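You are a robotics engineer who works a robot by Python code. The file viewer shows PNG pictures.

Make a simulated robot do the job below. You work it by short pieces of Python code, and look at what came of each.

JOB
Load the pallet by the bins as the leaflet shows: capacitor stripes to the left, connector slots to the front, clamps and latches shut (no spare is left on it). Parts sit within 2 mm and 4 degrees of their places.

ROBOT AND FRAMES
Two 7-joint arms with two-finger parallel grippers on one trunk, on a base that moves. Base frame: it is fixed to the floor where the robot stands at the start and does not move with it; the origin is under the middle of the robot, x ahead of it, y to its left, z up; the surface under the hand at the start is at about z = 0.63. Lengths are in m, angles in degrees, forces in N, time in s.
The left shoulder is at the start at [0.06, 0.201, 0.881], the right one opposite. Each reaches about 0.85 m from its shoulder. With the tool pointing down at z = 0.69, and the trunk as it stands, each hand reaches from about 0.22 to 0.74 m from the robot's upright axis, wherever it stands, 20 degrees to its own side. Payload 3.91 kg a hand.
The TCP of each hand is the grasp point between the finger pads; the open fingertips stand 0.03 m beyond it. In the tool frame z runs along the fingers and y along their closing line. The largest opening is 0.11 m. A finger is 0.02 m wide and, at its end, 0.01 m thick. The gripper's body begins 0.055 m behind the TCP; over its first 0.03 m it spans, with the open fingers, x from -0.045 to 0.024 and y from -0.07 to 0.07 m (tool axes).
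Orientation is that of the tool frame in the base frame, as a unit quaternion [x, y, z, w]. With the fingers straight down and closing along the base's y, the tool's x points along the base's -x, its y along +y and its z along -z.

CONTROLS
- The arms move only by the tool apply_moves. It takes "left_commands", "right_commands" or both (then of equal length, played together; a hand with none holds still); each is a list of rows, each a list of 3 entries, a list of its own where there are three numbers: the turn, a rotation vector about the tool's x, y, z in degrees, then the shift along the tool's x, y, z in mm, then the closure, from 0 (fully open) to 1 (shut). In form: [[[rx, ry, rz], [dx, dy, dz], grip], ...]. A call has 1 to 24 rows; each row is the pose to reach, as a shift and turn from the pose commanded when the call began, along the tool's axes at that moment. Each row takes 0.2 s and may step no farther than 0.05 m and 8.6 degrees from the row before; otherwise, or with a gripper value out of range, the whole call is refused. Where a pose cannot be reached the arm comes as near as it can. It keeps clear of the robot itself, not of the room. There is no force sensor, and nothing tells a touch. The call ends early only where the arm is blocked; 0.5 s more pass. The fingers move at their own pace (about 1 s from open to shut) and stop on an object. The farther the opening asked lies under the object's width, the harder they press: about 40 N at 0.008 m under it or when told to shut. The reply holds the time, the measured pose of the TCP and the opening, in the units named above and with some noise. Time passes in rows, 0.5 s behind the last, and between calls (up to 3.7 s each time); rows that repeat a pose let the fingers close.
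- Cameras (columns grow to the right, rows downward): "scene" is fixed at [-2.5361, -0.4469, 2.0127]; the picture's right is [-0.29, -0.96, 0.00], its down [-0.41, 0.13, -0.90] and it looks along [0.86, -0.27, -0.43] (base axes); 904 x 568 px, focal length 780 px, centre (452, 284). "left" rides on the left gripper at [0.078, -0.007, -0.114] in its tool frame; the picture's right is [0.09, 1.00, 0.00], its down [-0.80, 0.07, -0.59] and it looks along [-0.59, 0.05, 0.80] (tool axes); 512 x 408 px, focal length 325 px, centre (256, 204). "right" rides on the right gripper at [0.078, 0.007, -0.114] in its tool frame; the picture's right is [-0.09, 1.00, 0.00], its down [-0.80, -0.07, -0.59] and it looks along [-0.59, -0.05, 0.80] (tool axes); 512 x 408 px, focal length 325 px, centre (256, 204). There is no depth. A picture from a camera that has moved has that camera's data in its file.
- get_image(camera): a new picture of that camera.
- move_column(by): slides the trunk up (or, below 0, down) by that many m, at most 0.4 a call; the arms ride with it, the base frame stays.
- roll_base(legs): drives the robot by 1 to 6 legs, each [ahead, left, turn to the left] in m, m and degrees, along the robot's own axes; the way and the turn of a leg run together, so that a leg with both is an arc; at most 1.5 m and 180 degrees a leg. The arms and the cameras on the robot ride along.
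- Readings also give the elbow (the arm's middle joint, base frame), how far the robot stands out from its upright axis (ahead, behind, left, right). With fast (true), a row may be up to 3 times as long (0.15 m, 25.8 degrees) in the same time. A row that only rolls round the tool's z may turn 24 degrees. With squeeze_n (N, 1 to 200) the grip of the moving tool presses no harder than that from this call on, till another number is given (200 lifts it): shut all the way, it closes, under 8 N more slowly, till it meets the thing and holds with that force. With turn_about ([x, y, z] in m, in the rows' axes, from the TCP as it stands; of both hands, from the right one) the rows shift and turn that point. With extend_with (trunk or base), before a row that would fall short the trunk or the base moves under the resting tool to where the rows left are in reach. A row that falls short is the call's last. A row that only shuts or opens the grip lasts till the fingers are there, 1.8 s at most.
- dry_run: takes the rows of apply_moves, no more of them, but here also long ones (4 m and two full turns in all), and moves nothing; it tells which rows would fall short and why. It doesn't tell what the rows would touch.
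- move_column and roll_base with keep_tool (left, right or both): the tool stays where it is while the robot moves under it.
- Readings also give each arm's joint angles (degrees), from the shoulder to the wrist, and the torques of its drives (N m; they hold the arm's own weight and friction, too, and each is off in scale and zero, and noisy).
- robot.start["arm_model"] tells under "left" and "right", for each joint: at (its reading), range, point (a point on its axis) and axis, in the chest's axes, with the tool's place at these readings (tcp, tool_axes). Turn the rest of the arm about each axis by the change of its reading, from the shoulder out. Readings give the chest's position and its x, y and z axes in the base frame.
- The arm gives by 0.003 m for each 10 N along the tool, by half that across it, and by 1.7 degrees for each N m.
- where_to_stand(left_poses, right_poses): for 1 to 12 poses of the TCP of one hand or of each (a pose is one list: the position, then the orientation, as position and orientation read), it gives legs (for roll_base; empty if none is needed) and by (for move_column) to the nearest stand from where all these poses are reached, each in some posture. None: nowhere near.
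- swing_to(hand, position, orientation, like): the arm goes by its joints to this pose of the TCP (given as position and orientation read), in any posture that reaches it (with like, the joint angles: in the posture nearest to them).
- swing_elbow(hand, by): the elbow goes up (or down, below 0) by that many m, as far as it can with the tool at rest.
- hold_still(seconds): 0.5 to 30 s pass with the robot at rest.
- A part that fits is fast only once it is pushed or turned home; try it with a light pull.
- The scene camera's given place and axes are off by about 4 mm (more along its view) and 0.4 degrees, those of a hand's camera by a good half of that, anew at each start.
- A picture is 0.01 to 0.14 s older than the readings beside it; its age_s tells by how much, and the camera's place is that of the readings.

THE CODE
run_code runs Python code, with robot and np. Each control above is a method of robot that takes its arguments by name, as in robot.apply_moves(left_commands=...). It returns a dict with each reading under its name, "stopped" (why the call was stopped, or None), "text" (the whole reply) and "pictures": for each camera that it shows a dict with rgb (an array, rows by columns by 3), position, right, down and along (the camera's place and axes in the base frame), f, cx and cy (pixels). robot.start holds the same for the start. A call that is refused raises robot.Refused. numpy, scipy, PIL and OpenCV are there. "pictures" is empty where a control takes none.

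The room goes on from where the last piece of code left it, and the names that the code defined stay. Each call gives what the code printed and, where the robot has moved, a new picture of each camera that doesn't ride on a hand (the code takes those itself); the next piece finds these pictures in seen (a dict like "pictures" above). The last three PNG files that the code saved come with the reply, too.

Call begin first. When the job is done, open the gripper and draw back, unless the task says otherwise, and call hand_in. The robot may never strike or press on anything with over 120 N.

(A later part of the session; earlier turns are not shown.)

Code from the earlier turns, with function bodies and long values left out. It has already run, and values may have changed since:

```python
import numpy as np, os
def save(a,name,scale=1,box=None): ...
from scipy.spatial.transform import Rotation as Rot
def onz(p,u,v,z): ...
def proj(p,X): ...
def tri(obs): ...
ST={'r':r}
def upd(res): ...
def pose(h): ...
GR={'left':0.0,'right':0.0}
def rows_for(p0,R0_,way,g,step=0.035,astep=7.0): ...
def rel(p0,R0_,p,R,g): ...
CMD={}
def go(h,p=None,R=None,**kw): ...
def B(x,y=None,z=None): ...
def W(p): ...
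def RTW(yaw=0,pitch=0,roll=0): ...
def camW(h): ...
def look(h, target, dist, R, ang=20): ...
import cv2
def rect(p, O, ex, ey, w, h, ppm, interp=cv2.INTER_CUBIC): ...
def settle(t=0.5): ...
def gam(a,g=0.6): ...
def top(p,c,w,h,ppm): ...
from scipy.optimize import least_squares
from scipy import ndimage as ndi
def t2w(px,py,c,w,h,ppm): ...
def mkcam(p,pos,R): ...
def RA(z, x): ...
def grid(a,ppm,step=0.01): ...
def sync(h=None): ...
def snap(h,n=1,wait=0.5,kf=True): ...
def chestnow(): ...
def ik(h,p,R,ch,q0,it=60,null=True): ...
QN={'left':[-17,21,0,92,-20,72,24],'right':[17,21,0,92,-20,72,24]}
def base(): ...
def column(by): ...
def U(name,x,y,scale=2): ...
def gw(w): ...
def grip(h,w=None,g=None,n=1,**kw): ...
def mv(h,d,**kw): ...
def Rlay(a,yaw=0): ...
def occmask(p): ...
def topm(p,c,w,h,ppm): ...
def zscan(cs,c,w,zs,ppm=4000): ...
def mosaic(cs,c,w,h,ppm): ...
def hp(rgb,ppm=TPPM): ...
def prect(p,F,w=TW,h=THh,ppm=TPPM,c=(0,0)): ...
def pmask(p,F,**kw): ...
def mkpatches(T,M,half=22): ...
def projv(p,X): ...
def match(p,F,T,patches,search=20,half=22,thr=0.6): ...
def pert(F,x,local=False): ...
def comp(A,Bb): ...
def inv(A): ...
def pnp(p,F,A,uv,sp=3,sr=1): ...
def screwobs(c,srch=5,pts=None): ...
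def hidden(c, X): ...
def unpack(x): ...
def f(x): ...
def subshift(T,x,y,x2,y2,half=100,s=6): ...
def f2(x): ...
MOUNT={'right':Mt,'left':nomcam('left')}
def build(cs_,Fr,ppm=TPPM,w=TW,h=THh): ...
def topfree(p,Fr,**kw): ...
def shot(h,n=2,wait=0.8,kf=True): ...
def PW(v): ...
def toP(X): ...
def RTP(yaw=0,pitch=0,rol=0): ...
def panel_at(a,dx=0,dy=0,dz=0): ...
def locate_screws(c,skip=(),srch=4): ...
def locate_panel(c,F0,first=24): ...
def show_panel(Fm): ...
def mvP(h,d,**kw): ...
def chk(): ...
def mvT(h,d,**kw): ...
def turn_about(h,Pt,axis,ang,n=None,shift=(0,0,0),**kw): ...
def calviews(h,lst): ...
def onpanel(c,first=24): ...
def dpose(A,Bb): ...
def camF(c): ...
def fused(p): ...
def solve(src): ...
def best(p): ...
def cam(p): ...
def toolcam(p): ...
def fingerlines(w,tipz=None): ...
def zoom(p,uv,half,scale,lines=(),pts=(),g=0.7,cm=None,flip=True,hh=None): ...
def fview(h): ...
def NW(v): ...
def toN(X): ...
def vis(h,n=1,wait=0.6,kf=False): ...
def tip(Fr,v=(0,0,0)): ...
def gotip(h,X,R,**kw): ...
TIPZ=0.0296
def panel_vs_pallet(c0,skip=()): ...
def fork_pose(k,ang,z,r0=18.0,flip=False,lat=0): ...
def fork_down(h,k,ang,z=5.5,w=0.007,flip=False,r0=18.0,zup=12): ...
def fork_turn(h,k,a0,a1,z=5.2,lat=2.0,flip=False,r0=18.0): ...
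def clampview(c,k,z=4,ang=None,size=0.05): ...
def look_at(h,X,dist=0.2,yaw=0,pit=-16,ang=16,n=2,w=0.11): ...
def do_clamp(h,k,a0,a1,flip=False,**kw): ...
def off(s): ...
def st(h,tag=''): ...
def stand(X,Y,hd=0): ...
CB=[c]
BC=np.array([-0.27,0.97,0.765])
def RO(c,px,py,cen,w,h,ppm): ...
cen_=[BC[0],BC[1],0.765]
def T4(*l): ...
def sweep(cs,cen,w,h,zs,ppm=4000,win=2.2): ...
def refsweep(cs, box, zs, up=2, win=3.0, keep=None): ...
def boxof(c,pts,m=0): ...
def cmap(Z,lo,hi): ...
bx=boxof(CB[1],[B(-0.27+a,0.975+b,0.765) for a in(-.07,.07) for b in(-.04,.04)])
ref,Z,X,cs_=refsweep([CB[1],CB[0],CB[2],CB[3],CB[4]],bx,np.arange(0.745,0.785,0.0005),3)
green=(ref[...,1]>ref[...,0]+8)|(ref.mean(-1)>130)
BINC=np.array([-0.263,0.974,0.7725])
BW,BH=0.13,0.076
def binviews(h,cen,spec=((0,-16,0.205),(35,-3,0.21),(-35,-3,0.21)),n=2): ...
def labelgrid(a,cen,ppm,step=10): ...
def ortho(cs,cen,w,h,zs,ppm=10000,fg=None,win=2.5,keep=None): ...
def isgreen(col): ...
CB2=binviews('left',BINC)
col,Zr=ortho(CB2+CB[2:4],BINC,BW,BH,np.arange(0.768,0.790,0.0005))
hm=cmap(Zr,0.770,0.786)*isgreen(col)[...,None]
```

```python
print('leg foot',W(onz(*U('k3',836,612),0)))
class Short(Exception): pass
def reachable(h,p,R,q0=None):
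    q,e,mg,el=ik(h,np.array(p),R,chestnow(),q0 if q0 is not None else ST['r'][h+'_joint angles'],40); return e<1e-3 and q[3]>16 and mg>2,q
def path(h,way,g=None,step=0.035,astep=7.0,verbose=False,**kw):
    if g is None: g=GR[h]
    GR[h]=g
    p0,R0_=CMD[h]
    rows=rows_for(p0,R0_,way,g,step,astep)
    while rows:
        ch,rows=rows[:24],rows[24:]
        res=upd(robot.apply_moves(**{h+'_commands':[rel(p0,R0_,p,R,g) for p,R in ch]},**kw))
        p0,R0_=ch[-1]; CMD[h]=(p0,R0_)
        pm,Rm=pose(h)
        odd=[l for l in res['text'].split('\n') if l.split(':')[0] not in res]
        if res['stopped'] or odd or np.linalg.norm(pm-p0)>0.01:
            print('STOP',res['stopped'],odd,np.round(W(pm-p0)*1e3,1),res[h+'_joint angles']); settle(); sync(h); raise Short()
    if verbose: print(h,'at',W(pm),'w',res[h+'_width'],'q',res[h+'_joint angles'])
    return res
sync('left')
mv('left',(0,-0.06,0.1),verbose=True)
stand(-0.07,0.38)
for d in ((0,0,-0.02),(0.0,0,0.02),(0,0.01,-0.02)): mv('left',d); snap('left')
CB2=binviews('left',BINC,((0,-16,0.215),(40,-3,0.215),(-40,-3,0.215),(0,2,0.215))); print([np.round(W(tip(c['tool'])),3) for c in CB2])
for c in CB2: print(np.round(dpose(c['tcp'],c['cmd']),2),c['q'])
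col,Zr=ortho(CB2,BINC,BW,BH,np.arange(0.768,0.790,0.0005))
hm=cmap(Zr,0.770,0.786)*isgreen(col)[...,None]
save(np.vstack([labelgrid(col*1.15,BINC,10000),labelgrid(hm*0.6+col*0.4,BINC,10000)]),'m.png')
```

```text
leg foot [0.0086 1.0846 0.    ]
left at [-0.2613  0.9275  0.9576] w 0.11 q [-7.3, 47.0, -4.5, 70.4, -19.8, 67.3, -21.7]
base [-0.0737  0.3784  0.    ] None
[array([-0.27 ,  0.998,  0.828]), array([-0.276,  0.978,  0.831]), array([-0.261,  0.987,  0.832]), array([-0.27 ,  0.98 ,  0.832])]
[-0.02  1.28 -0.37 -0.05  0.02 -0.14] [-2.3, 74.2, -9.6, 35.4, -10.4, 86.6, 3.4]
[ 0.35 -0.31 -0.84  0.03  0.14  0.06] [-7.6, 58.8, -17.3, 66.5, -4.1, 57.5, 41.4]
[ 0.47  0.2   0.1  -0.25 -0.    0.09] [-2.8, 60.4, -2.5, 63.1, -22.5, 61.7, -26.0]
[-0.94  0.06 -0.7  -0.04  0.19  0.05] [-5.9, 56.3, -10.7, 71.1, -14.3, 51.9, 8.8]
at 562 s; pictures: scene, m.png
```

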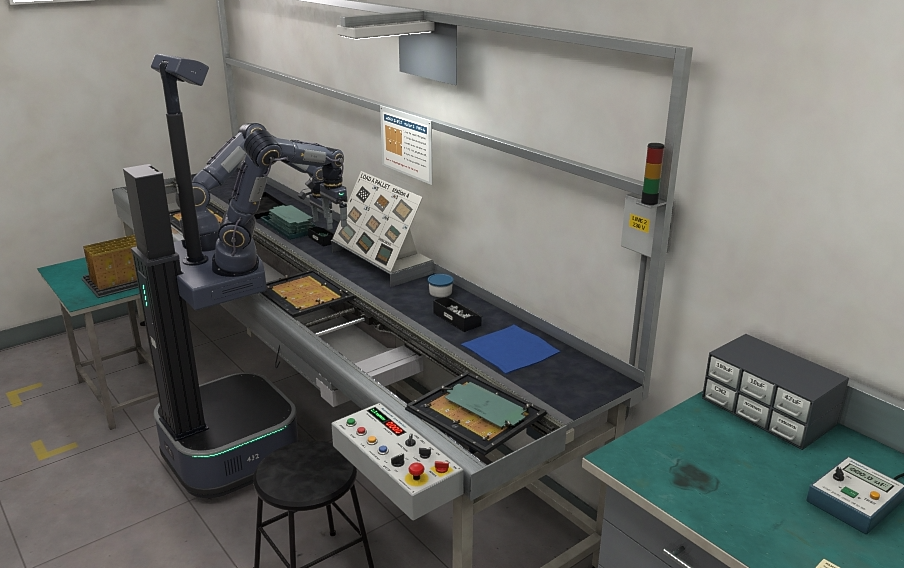

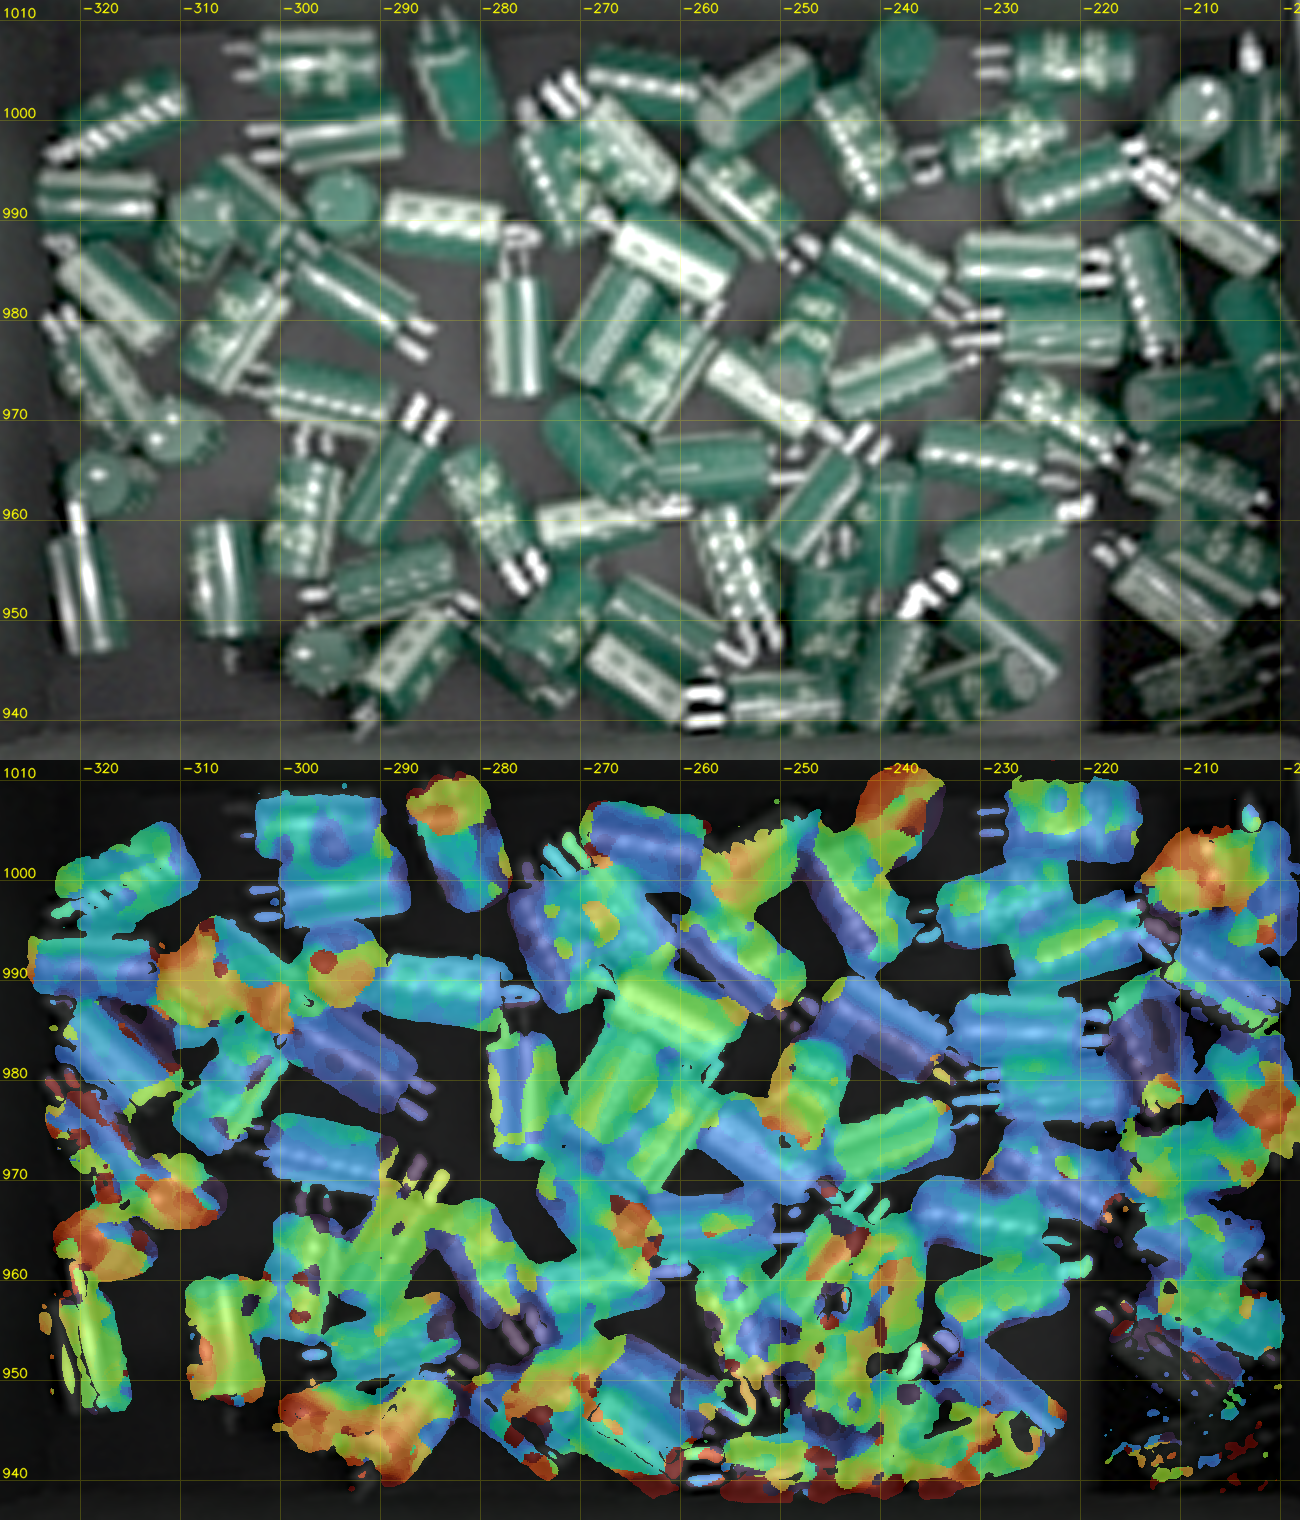

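```python
from scipy.sparse import lil_matrix
def relBA(cs,cen,w,h,ppm=3000,half=9,search=14,verbose=True):
    def prep(c):
        g=gam(top(c,cen,w,h,ppm),0.6); g=np.minimum(g,150).astype(np.float32); return cv2.GaussianBlur(g,(0,0),1.0)
    I=[prep(c) for c in cs]; M=[topm(c,cen,w,h,ppm) for c in cs]
    m0=ndi.binary_erosion(M[0],iterations=half+1); m0[:half+search+1]=0;m0[-half-search-1:]=0;m0[:,:half+search+1]=0;m0[:,-half-search-1:]=0
    pts=cv2.goodFeaturesToTrack(I[0].mean(2),260,0.01,9,mask=m0.astype(np.uint8),blockSize=9).reshape(-1,2).astype(int)
    tr=[]
    for x,y in pts:
        o=[(0,proj(cs[0],B(t2w(x,y,cen,w,h,ppm))))]; t=I[0][y-half:y+half+1,x-half:x+half+1]
        for k in range(1,len(cs)):
            r=cv2.matchTemplate(I[k][y-half-search:y+half+1+search,x-half-search:x+half+1+search],t,cv2.TM_CCOEFF_NORMED)
            j,i=np.unravel_index(np.argmax(r),r.shape)
            if r[j,i]<0.72 or i in(0,2*search) or j in(0,2*search) or not M[k][y+j-search,x+i-search]: continue
            dx=i-search+0.5*(r[j,i-1]-r[j,i+1])/(r[j,i-1]-2*r[j,i]+r[j,i+1]); dy=j-search+0.5*(r[j-1,i]-r[j+1,i])/(r[j-1,i]-2*r[j,i]+r[j+1,i])
            o.append((k,proj(cs[k],B(t2w(x+dx,y+dy,cen,w,h,ppm)))))
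        if len(o)>=3: tr.append(o)
    n=len(cs); UV=np.zeros((len(tr),n,2)); OK=np.zeros((len(tr),n))
    for a,o in enumerate(tr):
        for k,uv in o: UV[a,k]=uv;OK[a,k]=1
    def g(x):
        C=[mkcam(c,*comp(pert(c['tool'],x[6*k:6*k+6]),MOUNT[c['h']])) for k,c in enumerate(cs)]
        A=np.zeros((len(tr),3,3));b=np.zeros((len(tr),3))
        for k,c in enumerate(C):
            d=c['along']+c['right']*((UV[:,k,0:1]-c['cx'])/c['f'])+c['down']*((UV[:,k,1:2]-c['cy'])/c['f']); d/=np.linalg.norm(d,axis=1)[:,None]
            Mx=(np.eye(3)-d[:,:,None]*d[:,None,:])*OK[:,k,None,None]; A+=Mx;b+=Mx@c['position']
        X=np.linalg.solve(A,b[...,None])[...,0]
        return C,X,np.array([(projv(c,X)-UV[:,k])*OK[:,k,None] for k,c in enumerate(C)])
    f_=lambda x:np.r_[(g(x)[2]/0.5).ravel(),(x.reshape(n,6)/[.35,.35,.35,.06,.06,.06]).ravel()]
    s=least_squares(f_,np.zeros(6*n),loss='cauchy'); C,X,r=g(s.x)
    for k,c in enumerate(C): c['tool']=pert(cs[k]['tool'],s.x[6*k:6*k+6])
    if verbose: print('tracks',len(tr),'res',np.median(np.abs(g(s.x*0)[2][OK.T>0])),'->',np.median(np.abs(r[OK.T>0])),np.round(s.x.reshape(n,6)[:,:3],1).tolist())
    return C,X
CB3,X=relBA(CB2,[BINC[0],BINC[1],0.775],0.17,0.11)
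col,Zr=ortho(CB3,BINC,BW,BH,np.arange(0.768,0.790,0.0005),win=3.5,keep=3)
hm=cmap(Zr,0.770,0.786)*isgreen(col)[...,None]
save(labelgrid(hm*0.7+col*0.3,BINC,10000),'m.png')
```

```text
tracks 204 res 0.2676315335030921 -> 0.13965110595737684 [[0.6, 0.2, -0.1], [-0.1, 0.0, 0.0], [0.1, -0.2, -0.1], [-0.2, -0.0, 0.4]]
at 562 s; pictures: m.png
```

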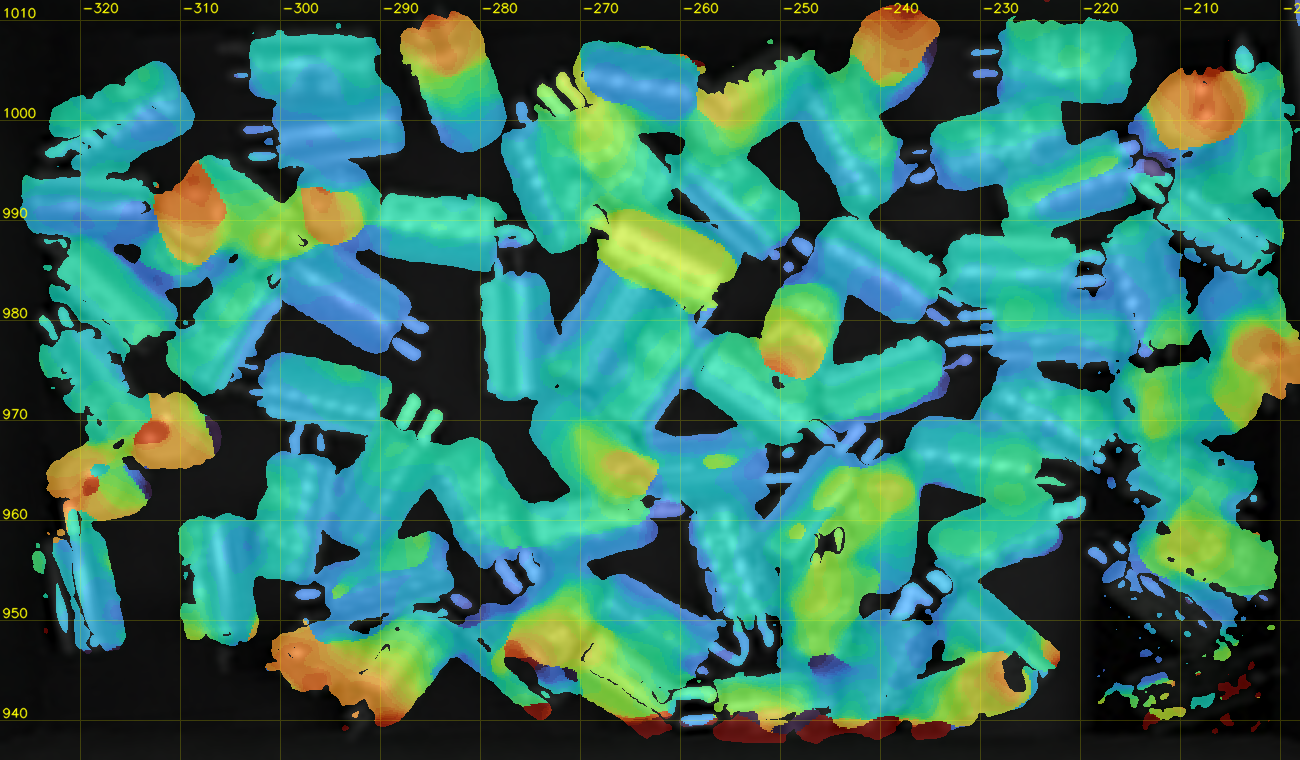

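```python
CB4,X=relBA(CB3+[CB[4],CB[2],CB[3]],[BINC[0],BINC[1],0.775],0.17,0.11)
def tiles(cs,X,half=0.013,size=200,lines=(),g=0.6):
    o=[]
    for c in cs:
        d=(X-c['position'])@c['along']; hf=half*c['f']/d
        a=zoom(c,proj(c,X),hf,size/2/hf,lines,g=g); o.append(cv2.resize(a,(size,size)) if a.shape[:2]!=(size,size) else a)
    return np.hstack(o)
cand=[(-0.2945,0.991,0.780),(-0.309,0.990,0.780),(-0.310,0.969,0.780),(-0.319,0.964,0.780),(-0.297,0.947,0.780),(-0.210,1.000,0.780),(-0.249,0.977,0.780)]
save(np.vstack([tiles([CB4[i] for i in (0,3,1,2,4,5,6)],B(x)) for x in cand]),'m.png')
```

```text
tracks 224 res 0.24914457023427872 -> 0.17685589047187023 [[-0.1, 0.1, -0.2], [0.2, 0.0, -0.0], [-0.3, -0.2, -0.1], [0.0, -0.2, -0.0], [0.1, 0.1, 0.4], [-0.1, 0.1, 0.7], [0.3, 0.0, 0.0]]
at 562 s; pictures: m.png
```

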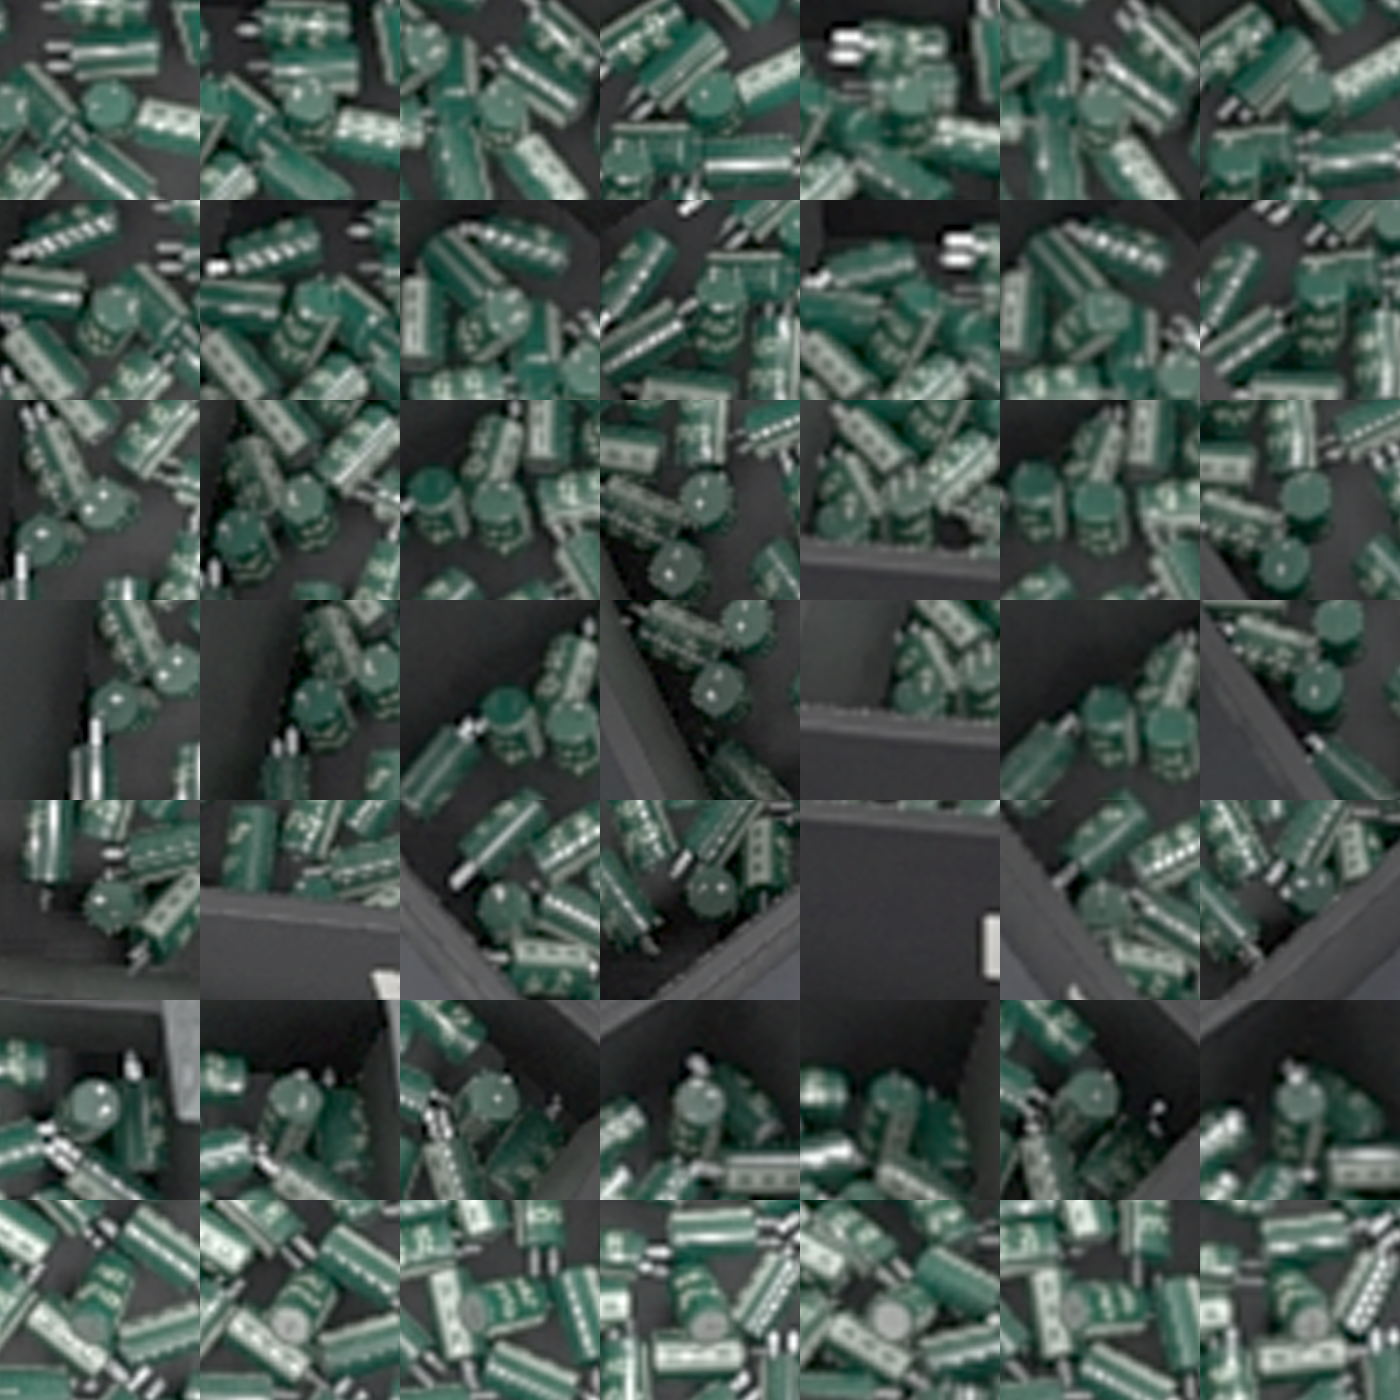

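```python
CR_,CL_,LL_=0.00315,0.011,0.0033
def perp(a):
    a=np.array(a,float);a/=np.linalg.norm(a);u=np.cross(a,[0,0,1.]) if abs(a[2])<0.9 else np.cross(a,[0,1.,0]);u/=np.linalg.norm(u);return a,u,np.cross(a,u)
def caplines(bot,axis,stripe=None):
    # bot: centre of the lead face; axis: from lead face to top
    a,u,v=perp(axis);t=np.linspace(0,2*np.pi,33)[:,None];ring=CR_*(np.cos(t)*u+np.sin(t)*v)
    L=[(bot+ring,(255,0,0)),(bot+a*CL_+ring,(0,160,255))]
    if stripe is not None:
        s=np.array(stripe)-a*(a@stripe);s/=np.linalg.norm(s)
        for k in (1,-1): L.append((np.array([bot+k*s*0.00125,bot+k*s*0.00125-a*LL_]),(255,255,0)))
        L.append((np.array([bot+s*CR_,bot+s*CR_+a*CL_]),(255,0,255)))
    return L
VS=[CB4[i] for i in (0,3,1,2,4,6)]
o=[]
for x in [(-0.2942,0.9908,0.780),(-0.3085,0.969,0.780),(-0.3165,0.9645,0.780),(-0.2953,0.9478,0.780),(-0.2112,0.9995,0.780)]:
    o.append(tiles(VS,B(x),0.009,250,caplines(B(x),[0,0,-1])))
save(np.vstack(o),'m.png')
```

```text
at 562 s; pictures: m.png
```

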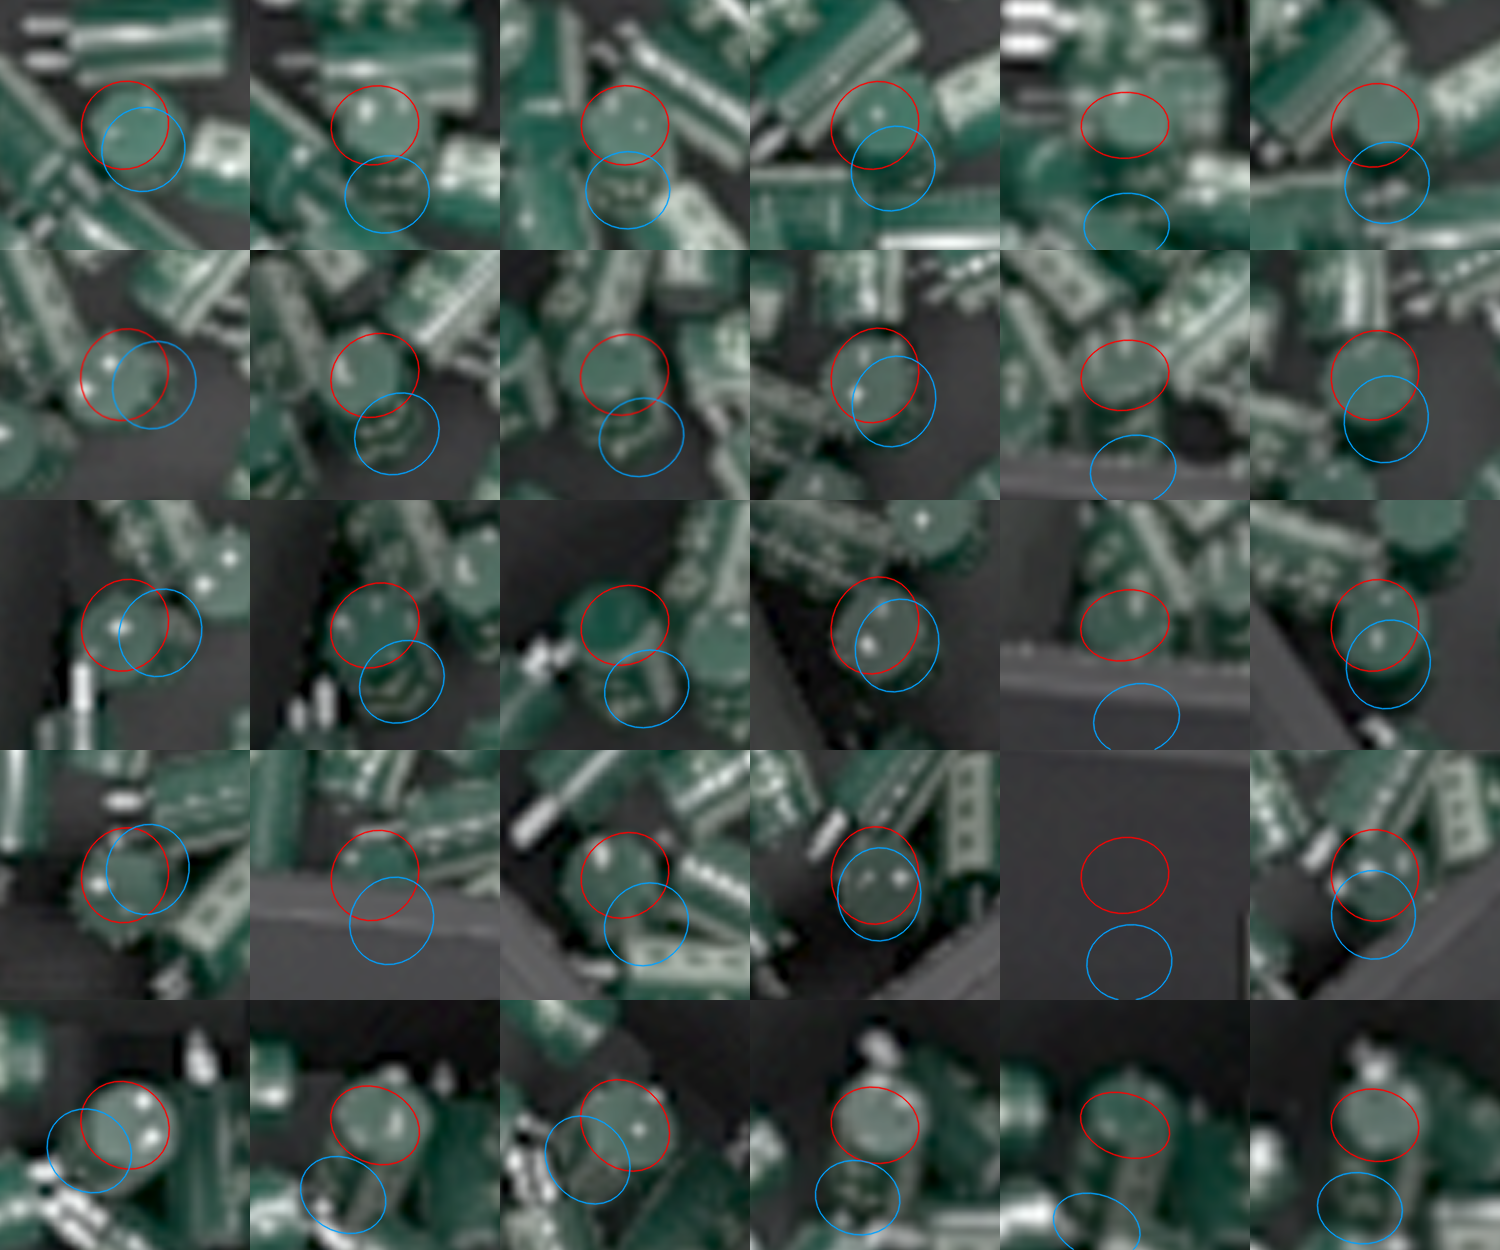

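```python
def cloud(cs,cen,w,h,zs,fg=isgreen,win=3.5,keep=3):
    bx=boxof(cs[0],[B(cen[0]+a*w/2,cen[1]+b*h/2,z) for a in(-1,1) for b in(-1,1) for z in (zs[0],zs[-1])])
    ref,Z,X,cost=refsweep(cs,bx,zs,3,win,keep)
    m=ndi.binary_erosion(fg(ref),iterations=1); return W(X[m]),ref[m]
CAPBIN=dict(x0=-0.3245,x1=-0.2005,y0=0.939,y1=1.009,ztop=0.815)
def finger_pts(w):
    P=[]
    for s in (1,-1):
        for x in (-.01,.01):
            for y,z in ((w/2,TIPZ),(w/2+.011,TIPZ),(w/2+.015,0),(w/2+.016,-0.035),(w/2,-0.035)): P.append((x,s*y,z))
    return np.array(P)
def wall_clear(Fr,w,bn):
    P=finger_pts(w).reshape(4,5,3); seg=np.concatenate([P[:,i,None]+(P[:,(i+1)%5,None]-P[:,i,None])*np.linspace(0,1,8)[None,:,None] for i in range(5)],1).reshape(-1,3)
    Q=W(Fr[0]+Fr[1].apply(seg)); Q=Q[Q[:,2]<bn['ztop']]
    return min((Q[:,0]-bn['x0']).min(),(bn['x1']-Q[:,0]).min(),(Q[:,1]-bn['y0']).min(),(bn['y1']-Q[:,1]).min())
def intrusion(Fr,w,pts,m=0.0007):
    L=Fr[1].inv().apply(B(pts)-Fr[0]); ay=np.abs(L[:,1])
    s=(np.abs(L[:,0])<0.01+m)&(ay<w/2+0.0105+m)&(ay>w/2-0.003); return (TIPZ-L[s,2]) if s.any() else np.array([-0.01])
def plan_up(bot,pts,depth=0.004,w=0.0095,bn=CAPBIN,yaws=range(-120,121,15),axis=(0,0,-1)):
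    out=[];a=np.array(axis,float);a/=np.linalg.norm(a)
    d=pts-bot; ax=d@a; other=pts[np.linalg.norm(d-ax[:,None]*a,axis=1)>0.0048]
    for yaw in yaws:
        R=RA(a,(np.sin(np.radians(yaw)),-np.cos(np.radians(yaw)),0))
        for xo in (-0.006,-0.003,0,0.003,0.006):
            Fr=(B(bot+a*depth)-R.apply([xo,0,TIPZ]),R); I=intrusion(Fr,w,other)
            out.append((round(float(np.sort(I)[-min(len(I),60)]*1e3),1),round(float(wall_clear(Fr,w,bn)*1e3),1),yaw,xo))
    out=[o for o in out if o[1]>1.5]; out.sort(); return out[:10]
CP,CPc=cloud(CB4[:4],BINC,BW,BH,np.arange(0.768,0.790,0.0005))
UP=dict(U2=(-.2938,.9910,.7805),U3=(-.3091,.9690,.7805),U4=(-.3170,.9645,.7805),U5=(-.2955,.9473,.7805),U6=(-.2109,1.0,.7805))
for k,v in UP.items(): print(k,plan_up(np.array(v),CP))
```

```text
U2 [(6.5, 4.6, 30, -0.006), (7.0, 2.0, -30, -0.003), (7.0, 2.0, 0, 0.006), (7.0, 2.0, 30, -0.003), (7.0, 3.2, -15, 0), (7.0, 3.2, 15, 0), (7.0, 4.6, -30, -0.006), (7.0, 5.0, 0, 0.003), (7.0, 6.1, -15, -0.003), (7.0, 6.1, 15, -0.003)]
U3 [(3.0, 10.1, -90, 0.006), (3.0, 10.1, 90, -0.006), (4.5, 6.4, -75, 0.006), (4.5, 6.4, 105, -0.006), (5.0, 3.5, -75, 0.003), (5.0, 3.5, 105, -0.003), (5.0, 6.4, -105, 0.006), (5.0, 6.4, 75, -0.006), (6.0, 8.4, -90, 0.003), (6.0, 8.4, 90, -0.003)]
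U4 [(8.0, 3.5, -90, 0.006), (8.0, 3.5, 90, -0.006)]
U5 [(6.0, 4.3, 0, 0.006)]
U6 []
at 562 s; pictures: none, as the robot has not moved
```

```python
def go_hold(h,Fr,**kw): return go(h,Fr[0],Fr[1],**kw)
def grasp_frame(X,R,v): return (np.array(X)-R.apply(np.array(v,float)),R)   # tool pose that has world point X at tool point v
U3=B(-.3091,.9690,.7803)
R=RTW(-90,0); GF=grasp_frame(U3,R,(0.006,0,TIPZ-0.004)); print(reachable('left',*GF),wall_clear(GF,0.01,CAPBIN))
mv('left',(0,0,0.02)); go('left',GF[0]+[0,0,0.07],R,g=gw(0.0105)); snap('left')
go('left',GF[0]+[0,0,0.012],R,step=0.012)
c=shot('left',2); print(c['w'])
save(tiles([c],U3,0.025,900,caplines(U3,[0,0,-1])+[comp(c['tool'],(l,Rot.identity()))[0] for l in fingerlines(c['w'])]),'m.png')
```

```text
(np.True_, array([  9.7448,  60.7668,   7.7143,  70.6725, -34.742 ,  51.9961, -73.2619])) 0.00985714285714312
0.011
at 569 s; pictures: scene, m.png
```

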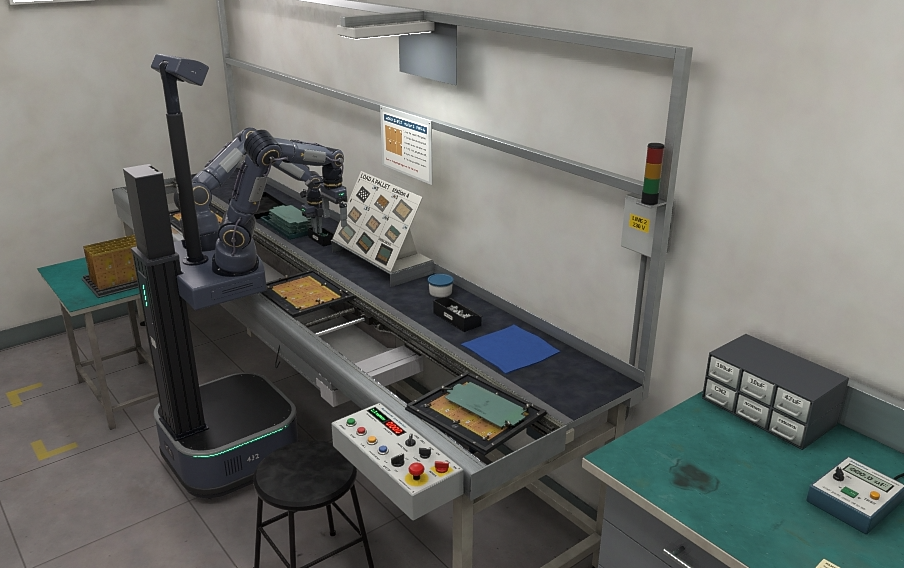

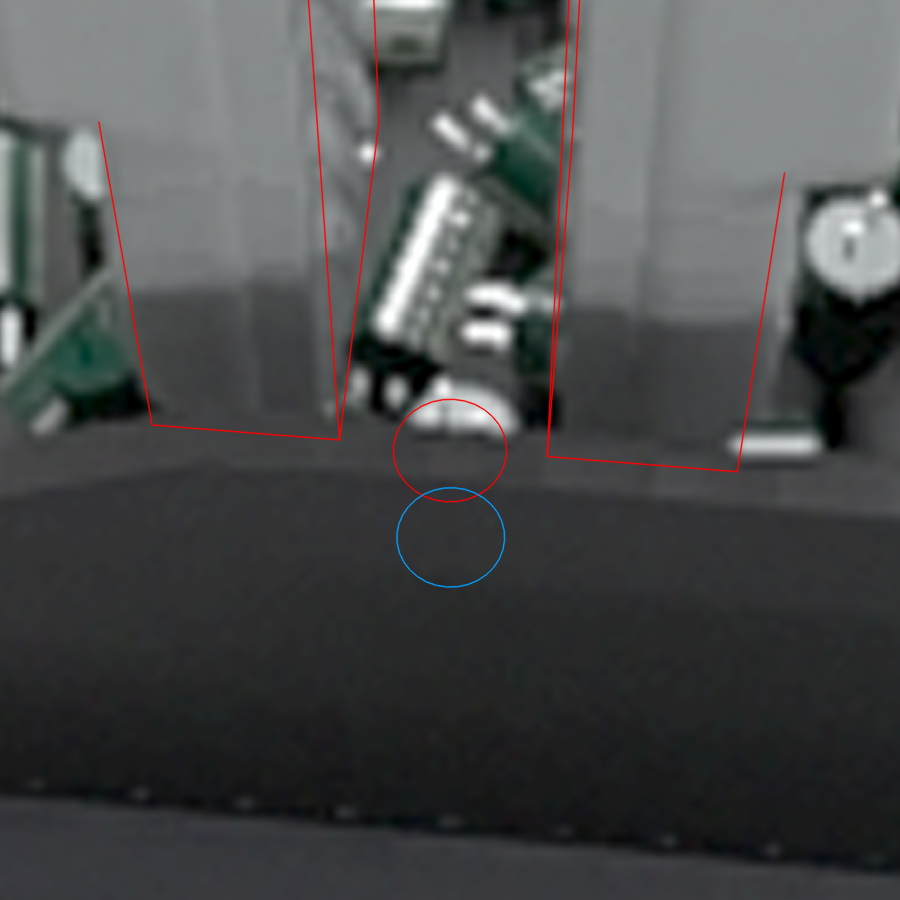

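```python
go('left',GF[0]+B(0,-0.0003,0),R,step=0.003); settle()
grip('left',g=1,squeeze_n=8); settle(1.0); print(ST['r']['left_width'])
mv('left',(0,0,0.012),step=0.003); mv('left',(0,0,0.08),step=0.015)
c=shot('left',2); print(c['w'])
save(tiles([c],tip(c['tool']),0.025,900,[comp(c['tool'],(l,Rot.identity()))[0] for l in fingerlines(c['w'])]),'m.png')
```

```text
left width 0.0056 None
0.0056
0.0056
at 577 s; pictures: scene, m.png
```

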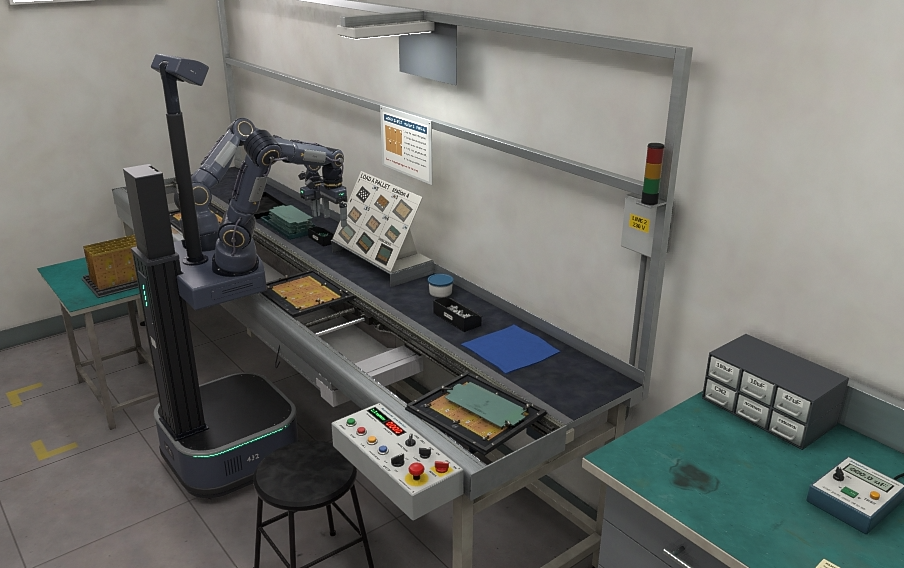

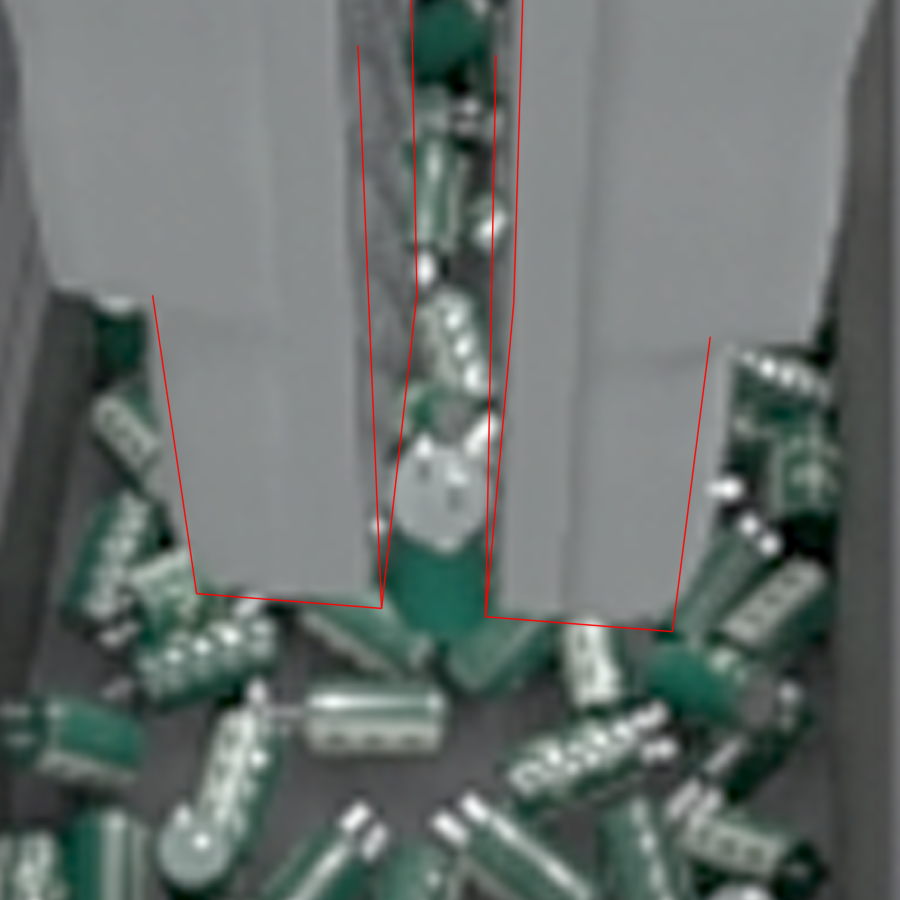

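```python
def Rh(h,roll=0,dip=0):
    # hand lying along X, pointing at the other hand; roll 0: camera toward the robot
    s=1 if h=='left' else -1; d=np.radians(dip)
    return RA((s*np.cos(d),0,-np.sin(d)),(0,-1,0))*Rot.from_euler('z',roll,degrees=True)
def obs_frame(h,X,R,dist=0.08,ang=14): return (look(h,X,dist,R,ang)-R.apply(MOUNT[h][0]-camW(h)),R)
H=B(-0.08,0.86,0.97)
for h,o in (('left','right'),('right','left')):
    for rl in (-180,-90,0,90,180):
        q,e,mg,el=ik(h,*grasp_frame(H,Rh(h,rl),(0,0,TIPZ+0.003)),chestnow(),QN[h]); print(h,rl,np.round(q),round(e,4),el)
    for pit in (-14,20,50):
        Fo=obs_frame(o,H,RTW(0,pit)); q,e,mg,el=ik(o,*Fo,chestnow(),QN[o]); print('  obs',o,pit,W(Fo[0]),np.round(q),round(e,4),el)
```

```text
left -180 [  12.   54.    2.   97. -110.  -76.  -60.] 0.0 [-0.3907  0.7101  1.2338]
left -90 [34. 60. 33. 97. 48. 58. 41.] 0.0 [-0.4829  0.6852  1.1687]
left 0 [ 37.  62.  38.  97.  44.  55. -46.] 0.0 [-0.4948  0.6805  1.1535]
left 90 [  52.   79.   65.   97.    5.   45. -107.] 0.0 [-0.5377  0.6487  1.0347]
left 180 [  12.   54.    2.   97. -110.  -76.  -60.] 0.0 [-0.3907  0.7101  1.2338]
  obs right -14 [-0.0709  0.9091  0.9194] [-23.  63.  -2.  62. -11.  77.  29.] 0.0 [0.0754 0.7174 1.2512]
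  obs right 20 [-0.0709  0.929   0.9555] [-30.  48.  -4.  87. -37.  42.  51.] 0.0 [0.0908 0.6567 1.3222]
  obs right 50 [-0.0709  0.927   0.9919] [ -38.   42.   -7.  106. -101.   34.  116.] 0.0 [0.0862 0.6206 1.348 ]
right -180 [ 20.  56.  17.  97.  63.  66. 123.] 0.0 [0.2868 0.7045 1.2077]
right -90 [  49.   80.   64.   97.    6.   43. -107.] 0.0 [0.3872 0.6585 1.0334]
right 0 [ 35.  64.  39.  97.  44.  52. -46.] 0.0 [0.3476 0.6868 1.1468]
right 90 [32. 62. 35. 97. 49. 55. 41.] 0.0 [0.336  0.6911 1.1623]
right 180 [ 20.  56.  17.  97.  63.  66. 123.] 0.0 [0.2868 0.7045 1.2077]
  obs left -14 [-0.0876  0.9128  0.9165] [-23.  62.  -6.  63.  -8.  76.  25.] 0.0 [-0.2166  0.7157  1.2562]
  obs left 20 [-0.0876  0.9337  0.9552] [-33.  47. -11.  88. -30.  39.  45.] 0.0 [-0.2261  0.6499  1.328 ]
  obs left 50 [-0.0876  0.9313  0.994 ] [ -38.   41.  -11.  108. -102.   31.  117.] 0.0 [-0.2305  0.615   1.3528]
at 577 s; pictures: none, as the robot has not moved
```

```python
def gboxes(w):
    b=[((-.045,-.058,-.105),(.025,.058,-.055)),((-.037,-.037,-.24),(.037,.037,-.10)),((.03,-.024,-.152),(.103,.024,-.107))]
    for s in (1,-1):
        for y0,y1,z0,z1,x in ((w/2,w/2+.011,0,TIPZ,.0102),(w/2,w/2+.0175,-.056,0,.013)):
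            b.append(((-x,min(s*y0,s*y1),z0),(x,max(s*y0,s*y1),z1)))
    return np.array(b)
def gpts(w):
    P=[]
    for lo,hi in gboxes(w):
        g=np.stack(np.meshgrid(*[np.linspace(lo[i],hi[i],max(3,min(7,int((hi[i]-lo[i])/0.006)+1))) for i in range(3)]),-1).reshape(-1,3); P.append(g)
    return np.concatenate(P)
def gclear(Fa,wa,Fb,wb):
    d=1
    for (F1,w1,F2,w2) in ((Fa,wa,Fb,wb),(Fb,wb,Fa,wa)):
        L=F2[1].inv().apply(F1[0]+F1[1].apply(gpts(w1))-F2[0]); bx=gboxes(w2)
        d=min(d,np.linalg.norm(np.maximum(np.maximum(bx[None,:,0]-L[:,None],L[:,None]-bx[None,:,1]),0),axis=-1).min())
    return d
OTHER={'left':'right','right':'left'}
def wid(h): return max(ST['r'][h+'_width'],0.11*(1-GR[h]))
def envclear(Fr,w):
    Q=W(Fr[0]+Fr[1].apply(gpts(w))); d=(Q[:,2]-0.767).min()
    m=(Q[:,0]>-0.14)&(Q[:,0]<0.33)
    if m.any(): d=min(d,np.maximum((0.955-Q[m,1])*0.87+np.maximum(Q[m,2]-0.82,0)*0.46,Q[m,2]-1.12).min())
    return d
def safe(h,way,minc=0.008,g=None,**kw):
    rows=rows_for(*CMD[h],[(np.array(p),R) for p,R in way],0,0.015,5); o=OTHER[h]
    w=max(wid(h),0.11*(1-g)) if g is not None else wid(h)
    cl=min(gclear(r_,w,CMD[o],wid(o)) for r_ in rows); en=min(envclear(r_,w) for r_ in rows)
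    if cl<minc or en<0.008: print('REFUSED clearance hands %.1f env %.1f'%(cl*1e3,en*1e3)); raise Short()
    return path(h,way,g=g,**kw)
H=B(-0.08,0.84,0.97); PV=(0.0,0,TIPZ+0.002)
safe('left',[(B(-0.3,0.88,0.97),RTW(-60,0)),grasp_frame(H+B(-0.1,0,0),Rh('left',0,30),PV),grasp_frame(H,Rh('left',0),PV)],step=0.025,astep=5,verbose=True)
Fo=obs_frame('right',H,RTW(0,-14))
safe('right',[(Fo[0]+B(0.15,-0.05,0.05),Fo[1]),Fo],g=gw(0.014),verbose=True)
c=shot('right',2); save(gam(c['rgb'],0.7)[::-1,::-1],'m.png',2)
```

```text
left at [-0.1115  0.8395  0.9698] w 0.0056 q [31.7, 56.4, 28.1, 101.7, 54.0, 59.7, -54.4]
right at [-0.0707  0.8889  0.9191] w 0.0139 q [-5.8, 64.1, 33.1, 68.2, -40.4, 81.4, 46.8]
at 587 s; pictures: scene, m.png
```

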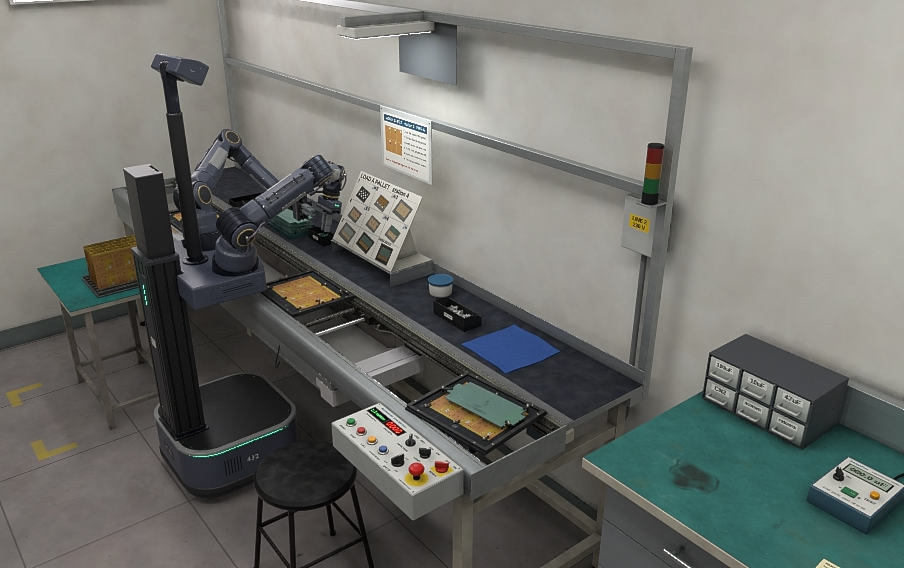

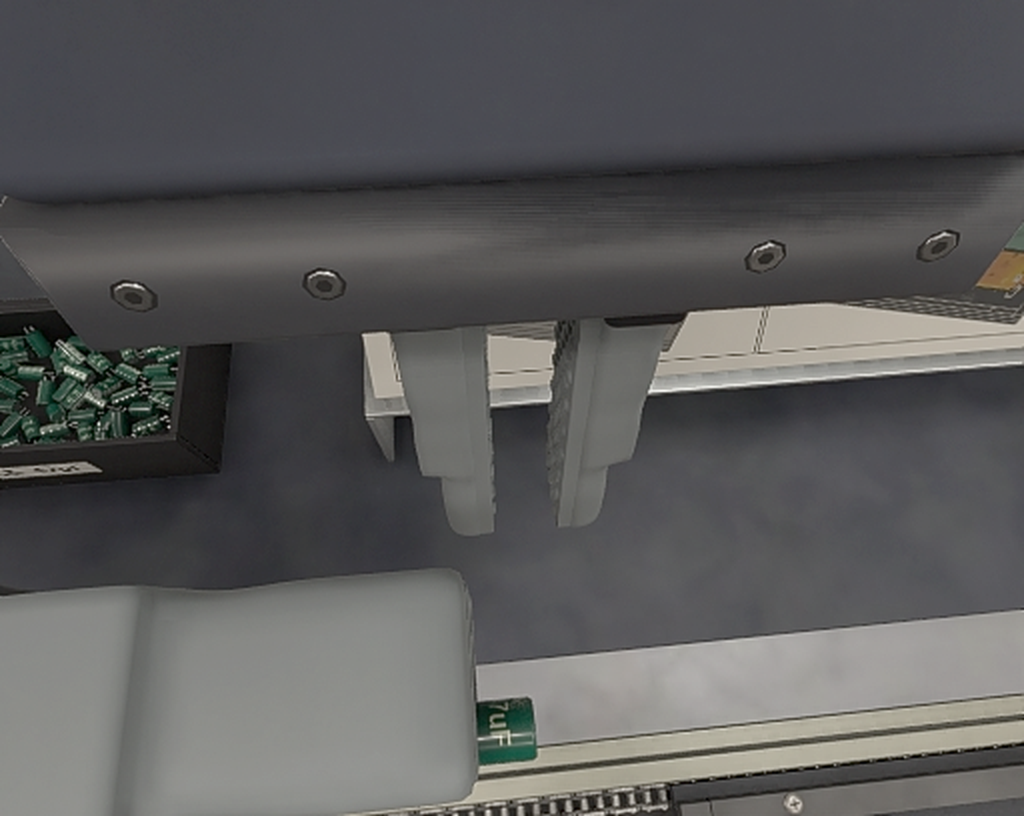

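```python
def relcam(c,Fh):
    # camera expressed in the holder's tool frame
    return mkcam(c,*comp(inv(Fh),camF(c)))
def holder_pose(h):
    p=snap(h,1,0); return best(p)
def turntable(h,rolls,pv=None,n=2,obs=True,dist=0.08):
    o=OTHER[h]; pv=PV if pv is None else pv; out=[]
    for k,rl in enumerate(rolls):
        Fh=grasp_frame(H,Rh(h,rl),pv); d=(CMD[h][1].inv()*Fh[1]).as_rotvec(degrees=True)
        cur=ROLL.get(h,0); way=[grasp_frame(H,Rh(h,a),pv) for a in np.linspace(cur,rl,int(abs(rl-cur)/45)+2)[1:]]
        safe(h,way,astep=8); ROLL[h]=rl
        if k==0 and obs: safe(o,[obs_frame(o,H,RTW(0,1),dist,16)],g=gw(0.014))
        c=shot(o,n,0.8); q=relcam(c,holder_pose(h)); q['roll']=rl; q['hw']=ST['r'][h+'_width']; q['holder']=h; out.append(q)
    return out
ROLL={}
def sideview(q,cen=(0,0,0.031),w=0.034,hh=0.034,ppm=20000,g=0.7):
    d=np.array(cen)-q['position']; d[2]=0; k=np.argmax(np.abs(d)); n=np.zeros(3); n[k]=np.sign(d[k])
    ez=np.array([0,0,-1.]); ex=np.cross(n,ez)
    return gam(rect(q,np.array(cen),ex,ez,w,hh,ppm),g),ex
TT=turntable('left',[90,0,-90,-180]); print([np.round(q['position']*1e3) for q in TT],ST['r']['left_joint angles'])
ims=[grid(sideview(q)[0],20000,0.005) for q in TT]; print([sideview(q)[1] for q in TT])
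save(np.vstack([np.hstack(ims[:2]),np.hstack(ims[2:])]),'m.png')
```

```text
[array([-77., -23.,  31.]), array([ 23., -77.,  31.]), array([77., 23., 31.]), array([-23.,  77.,  31.])] [14.7, 52.5, 5.2, 101.7, 68.9, 73.4, 117.1]
[array([-0.,  1.,  0.]), array([-1.,  0.,  0.]), array([-0., -1., -0.]), array([1., 0., 0.])]
at 603 s; pictures: scene, m.png
```

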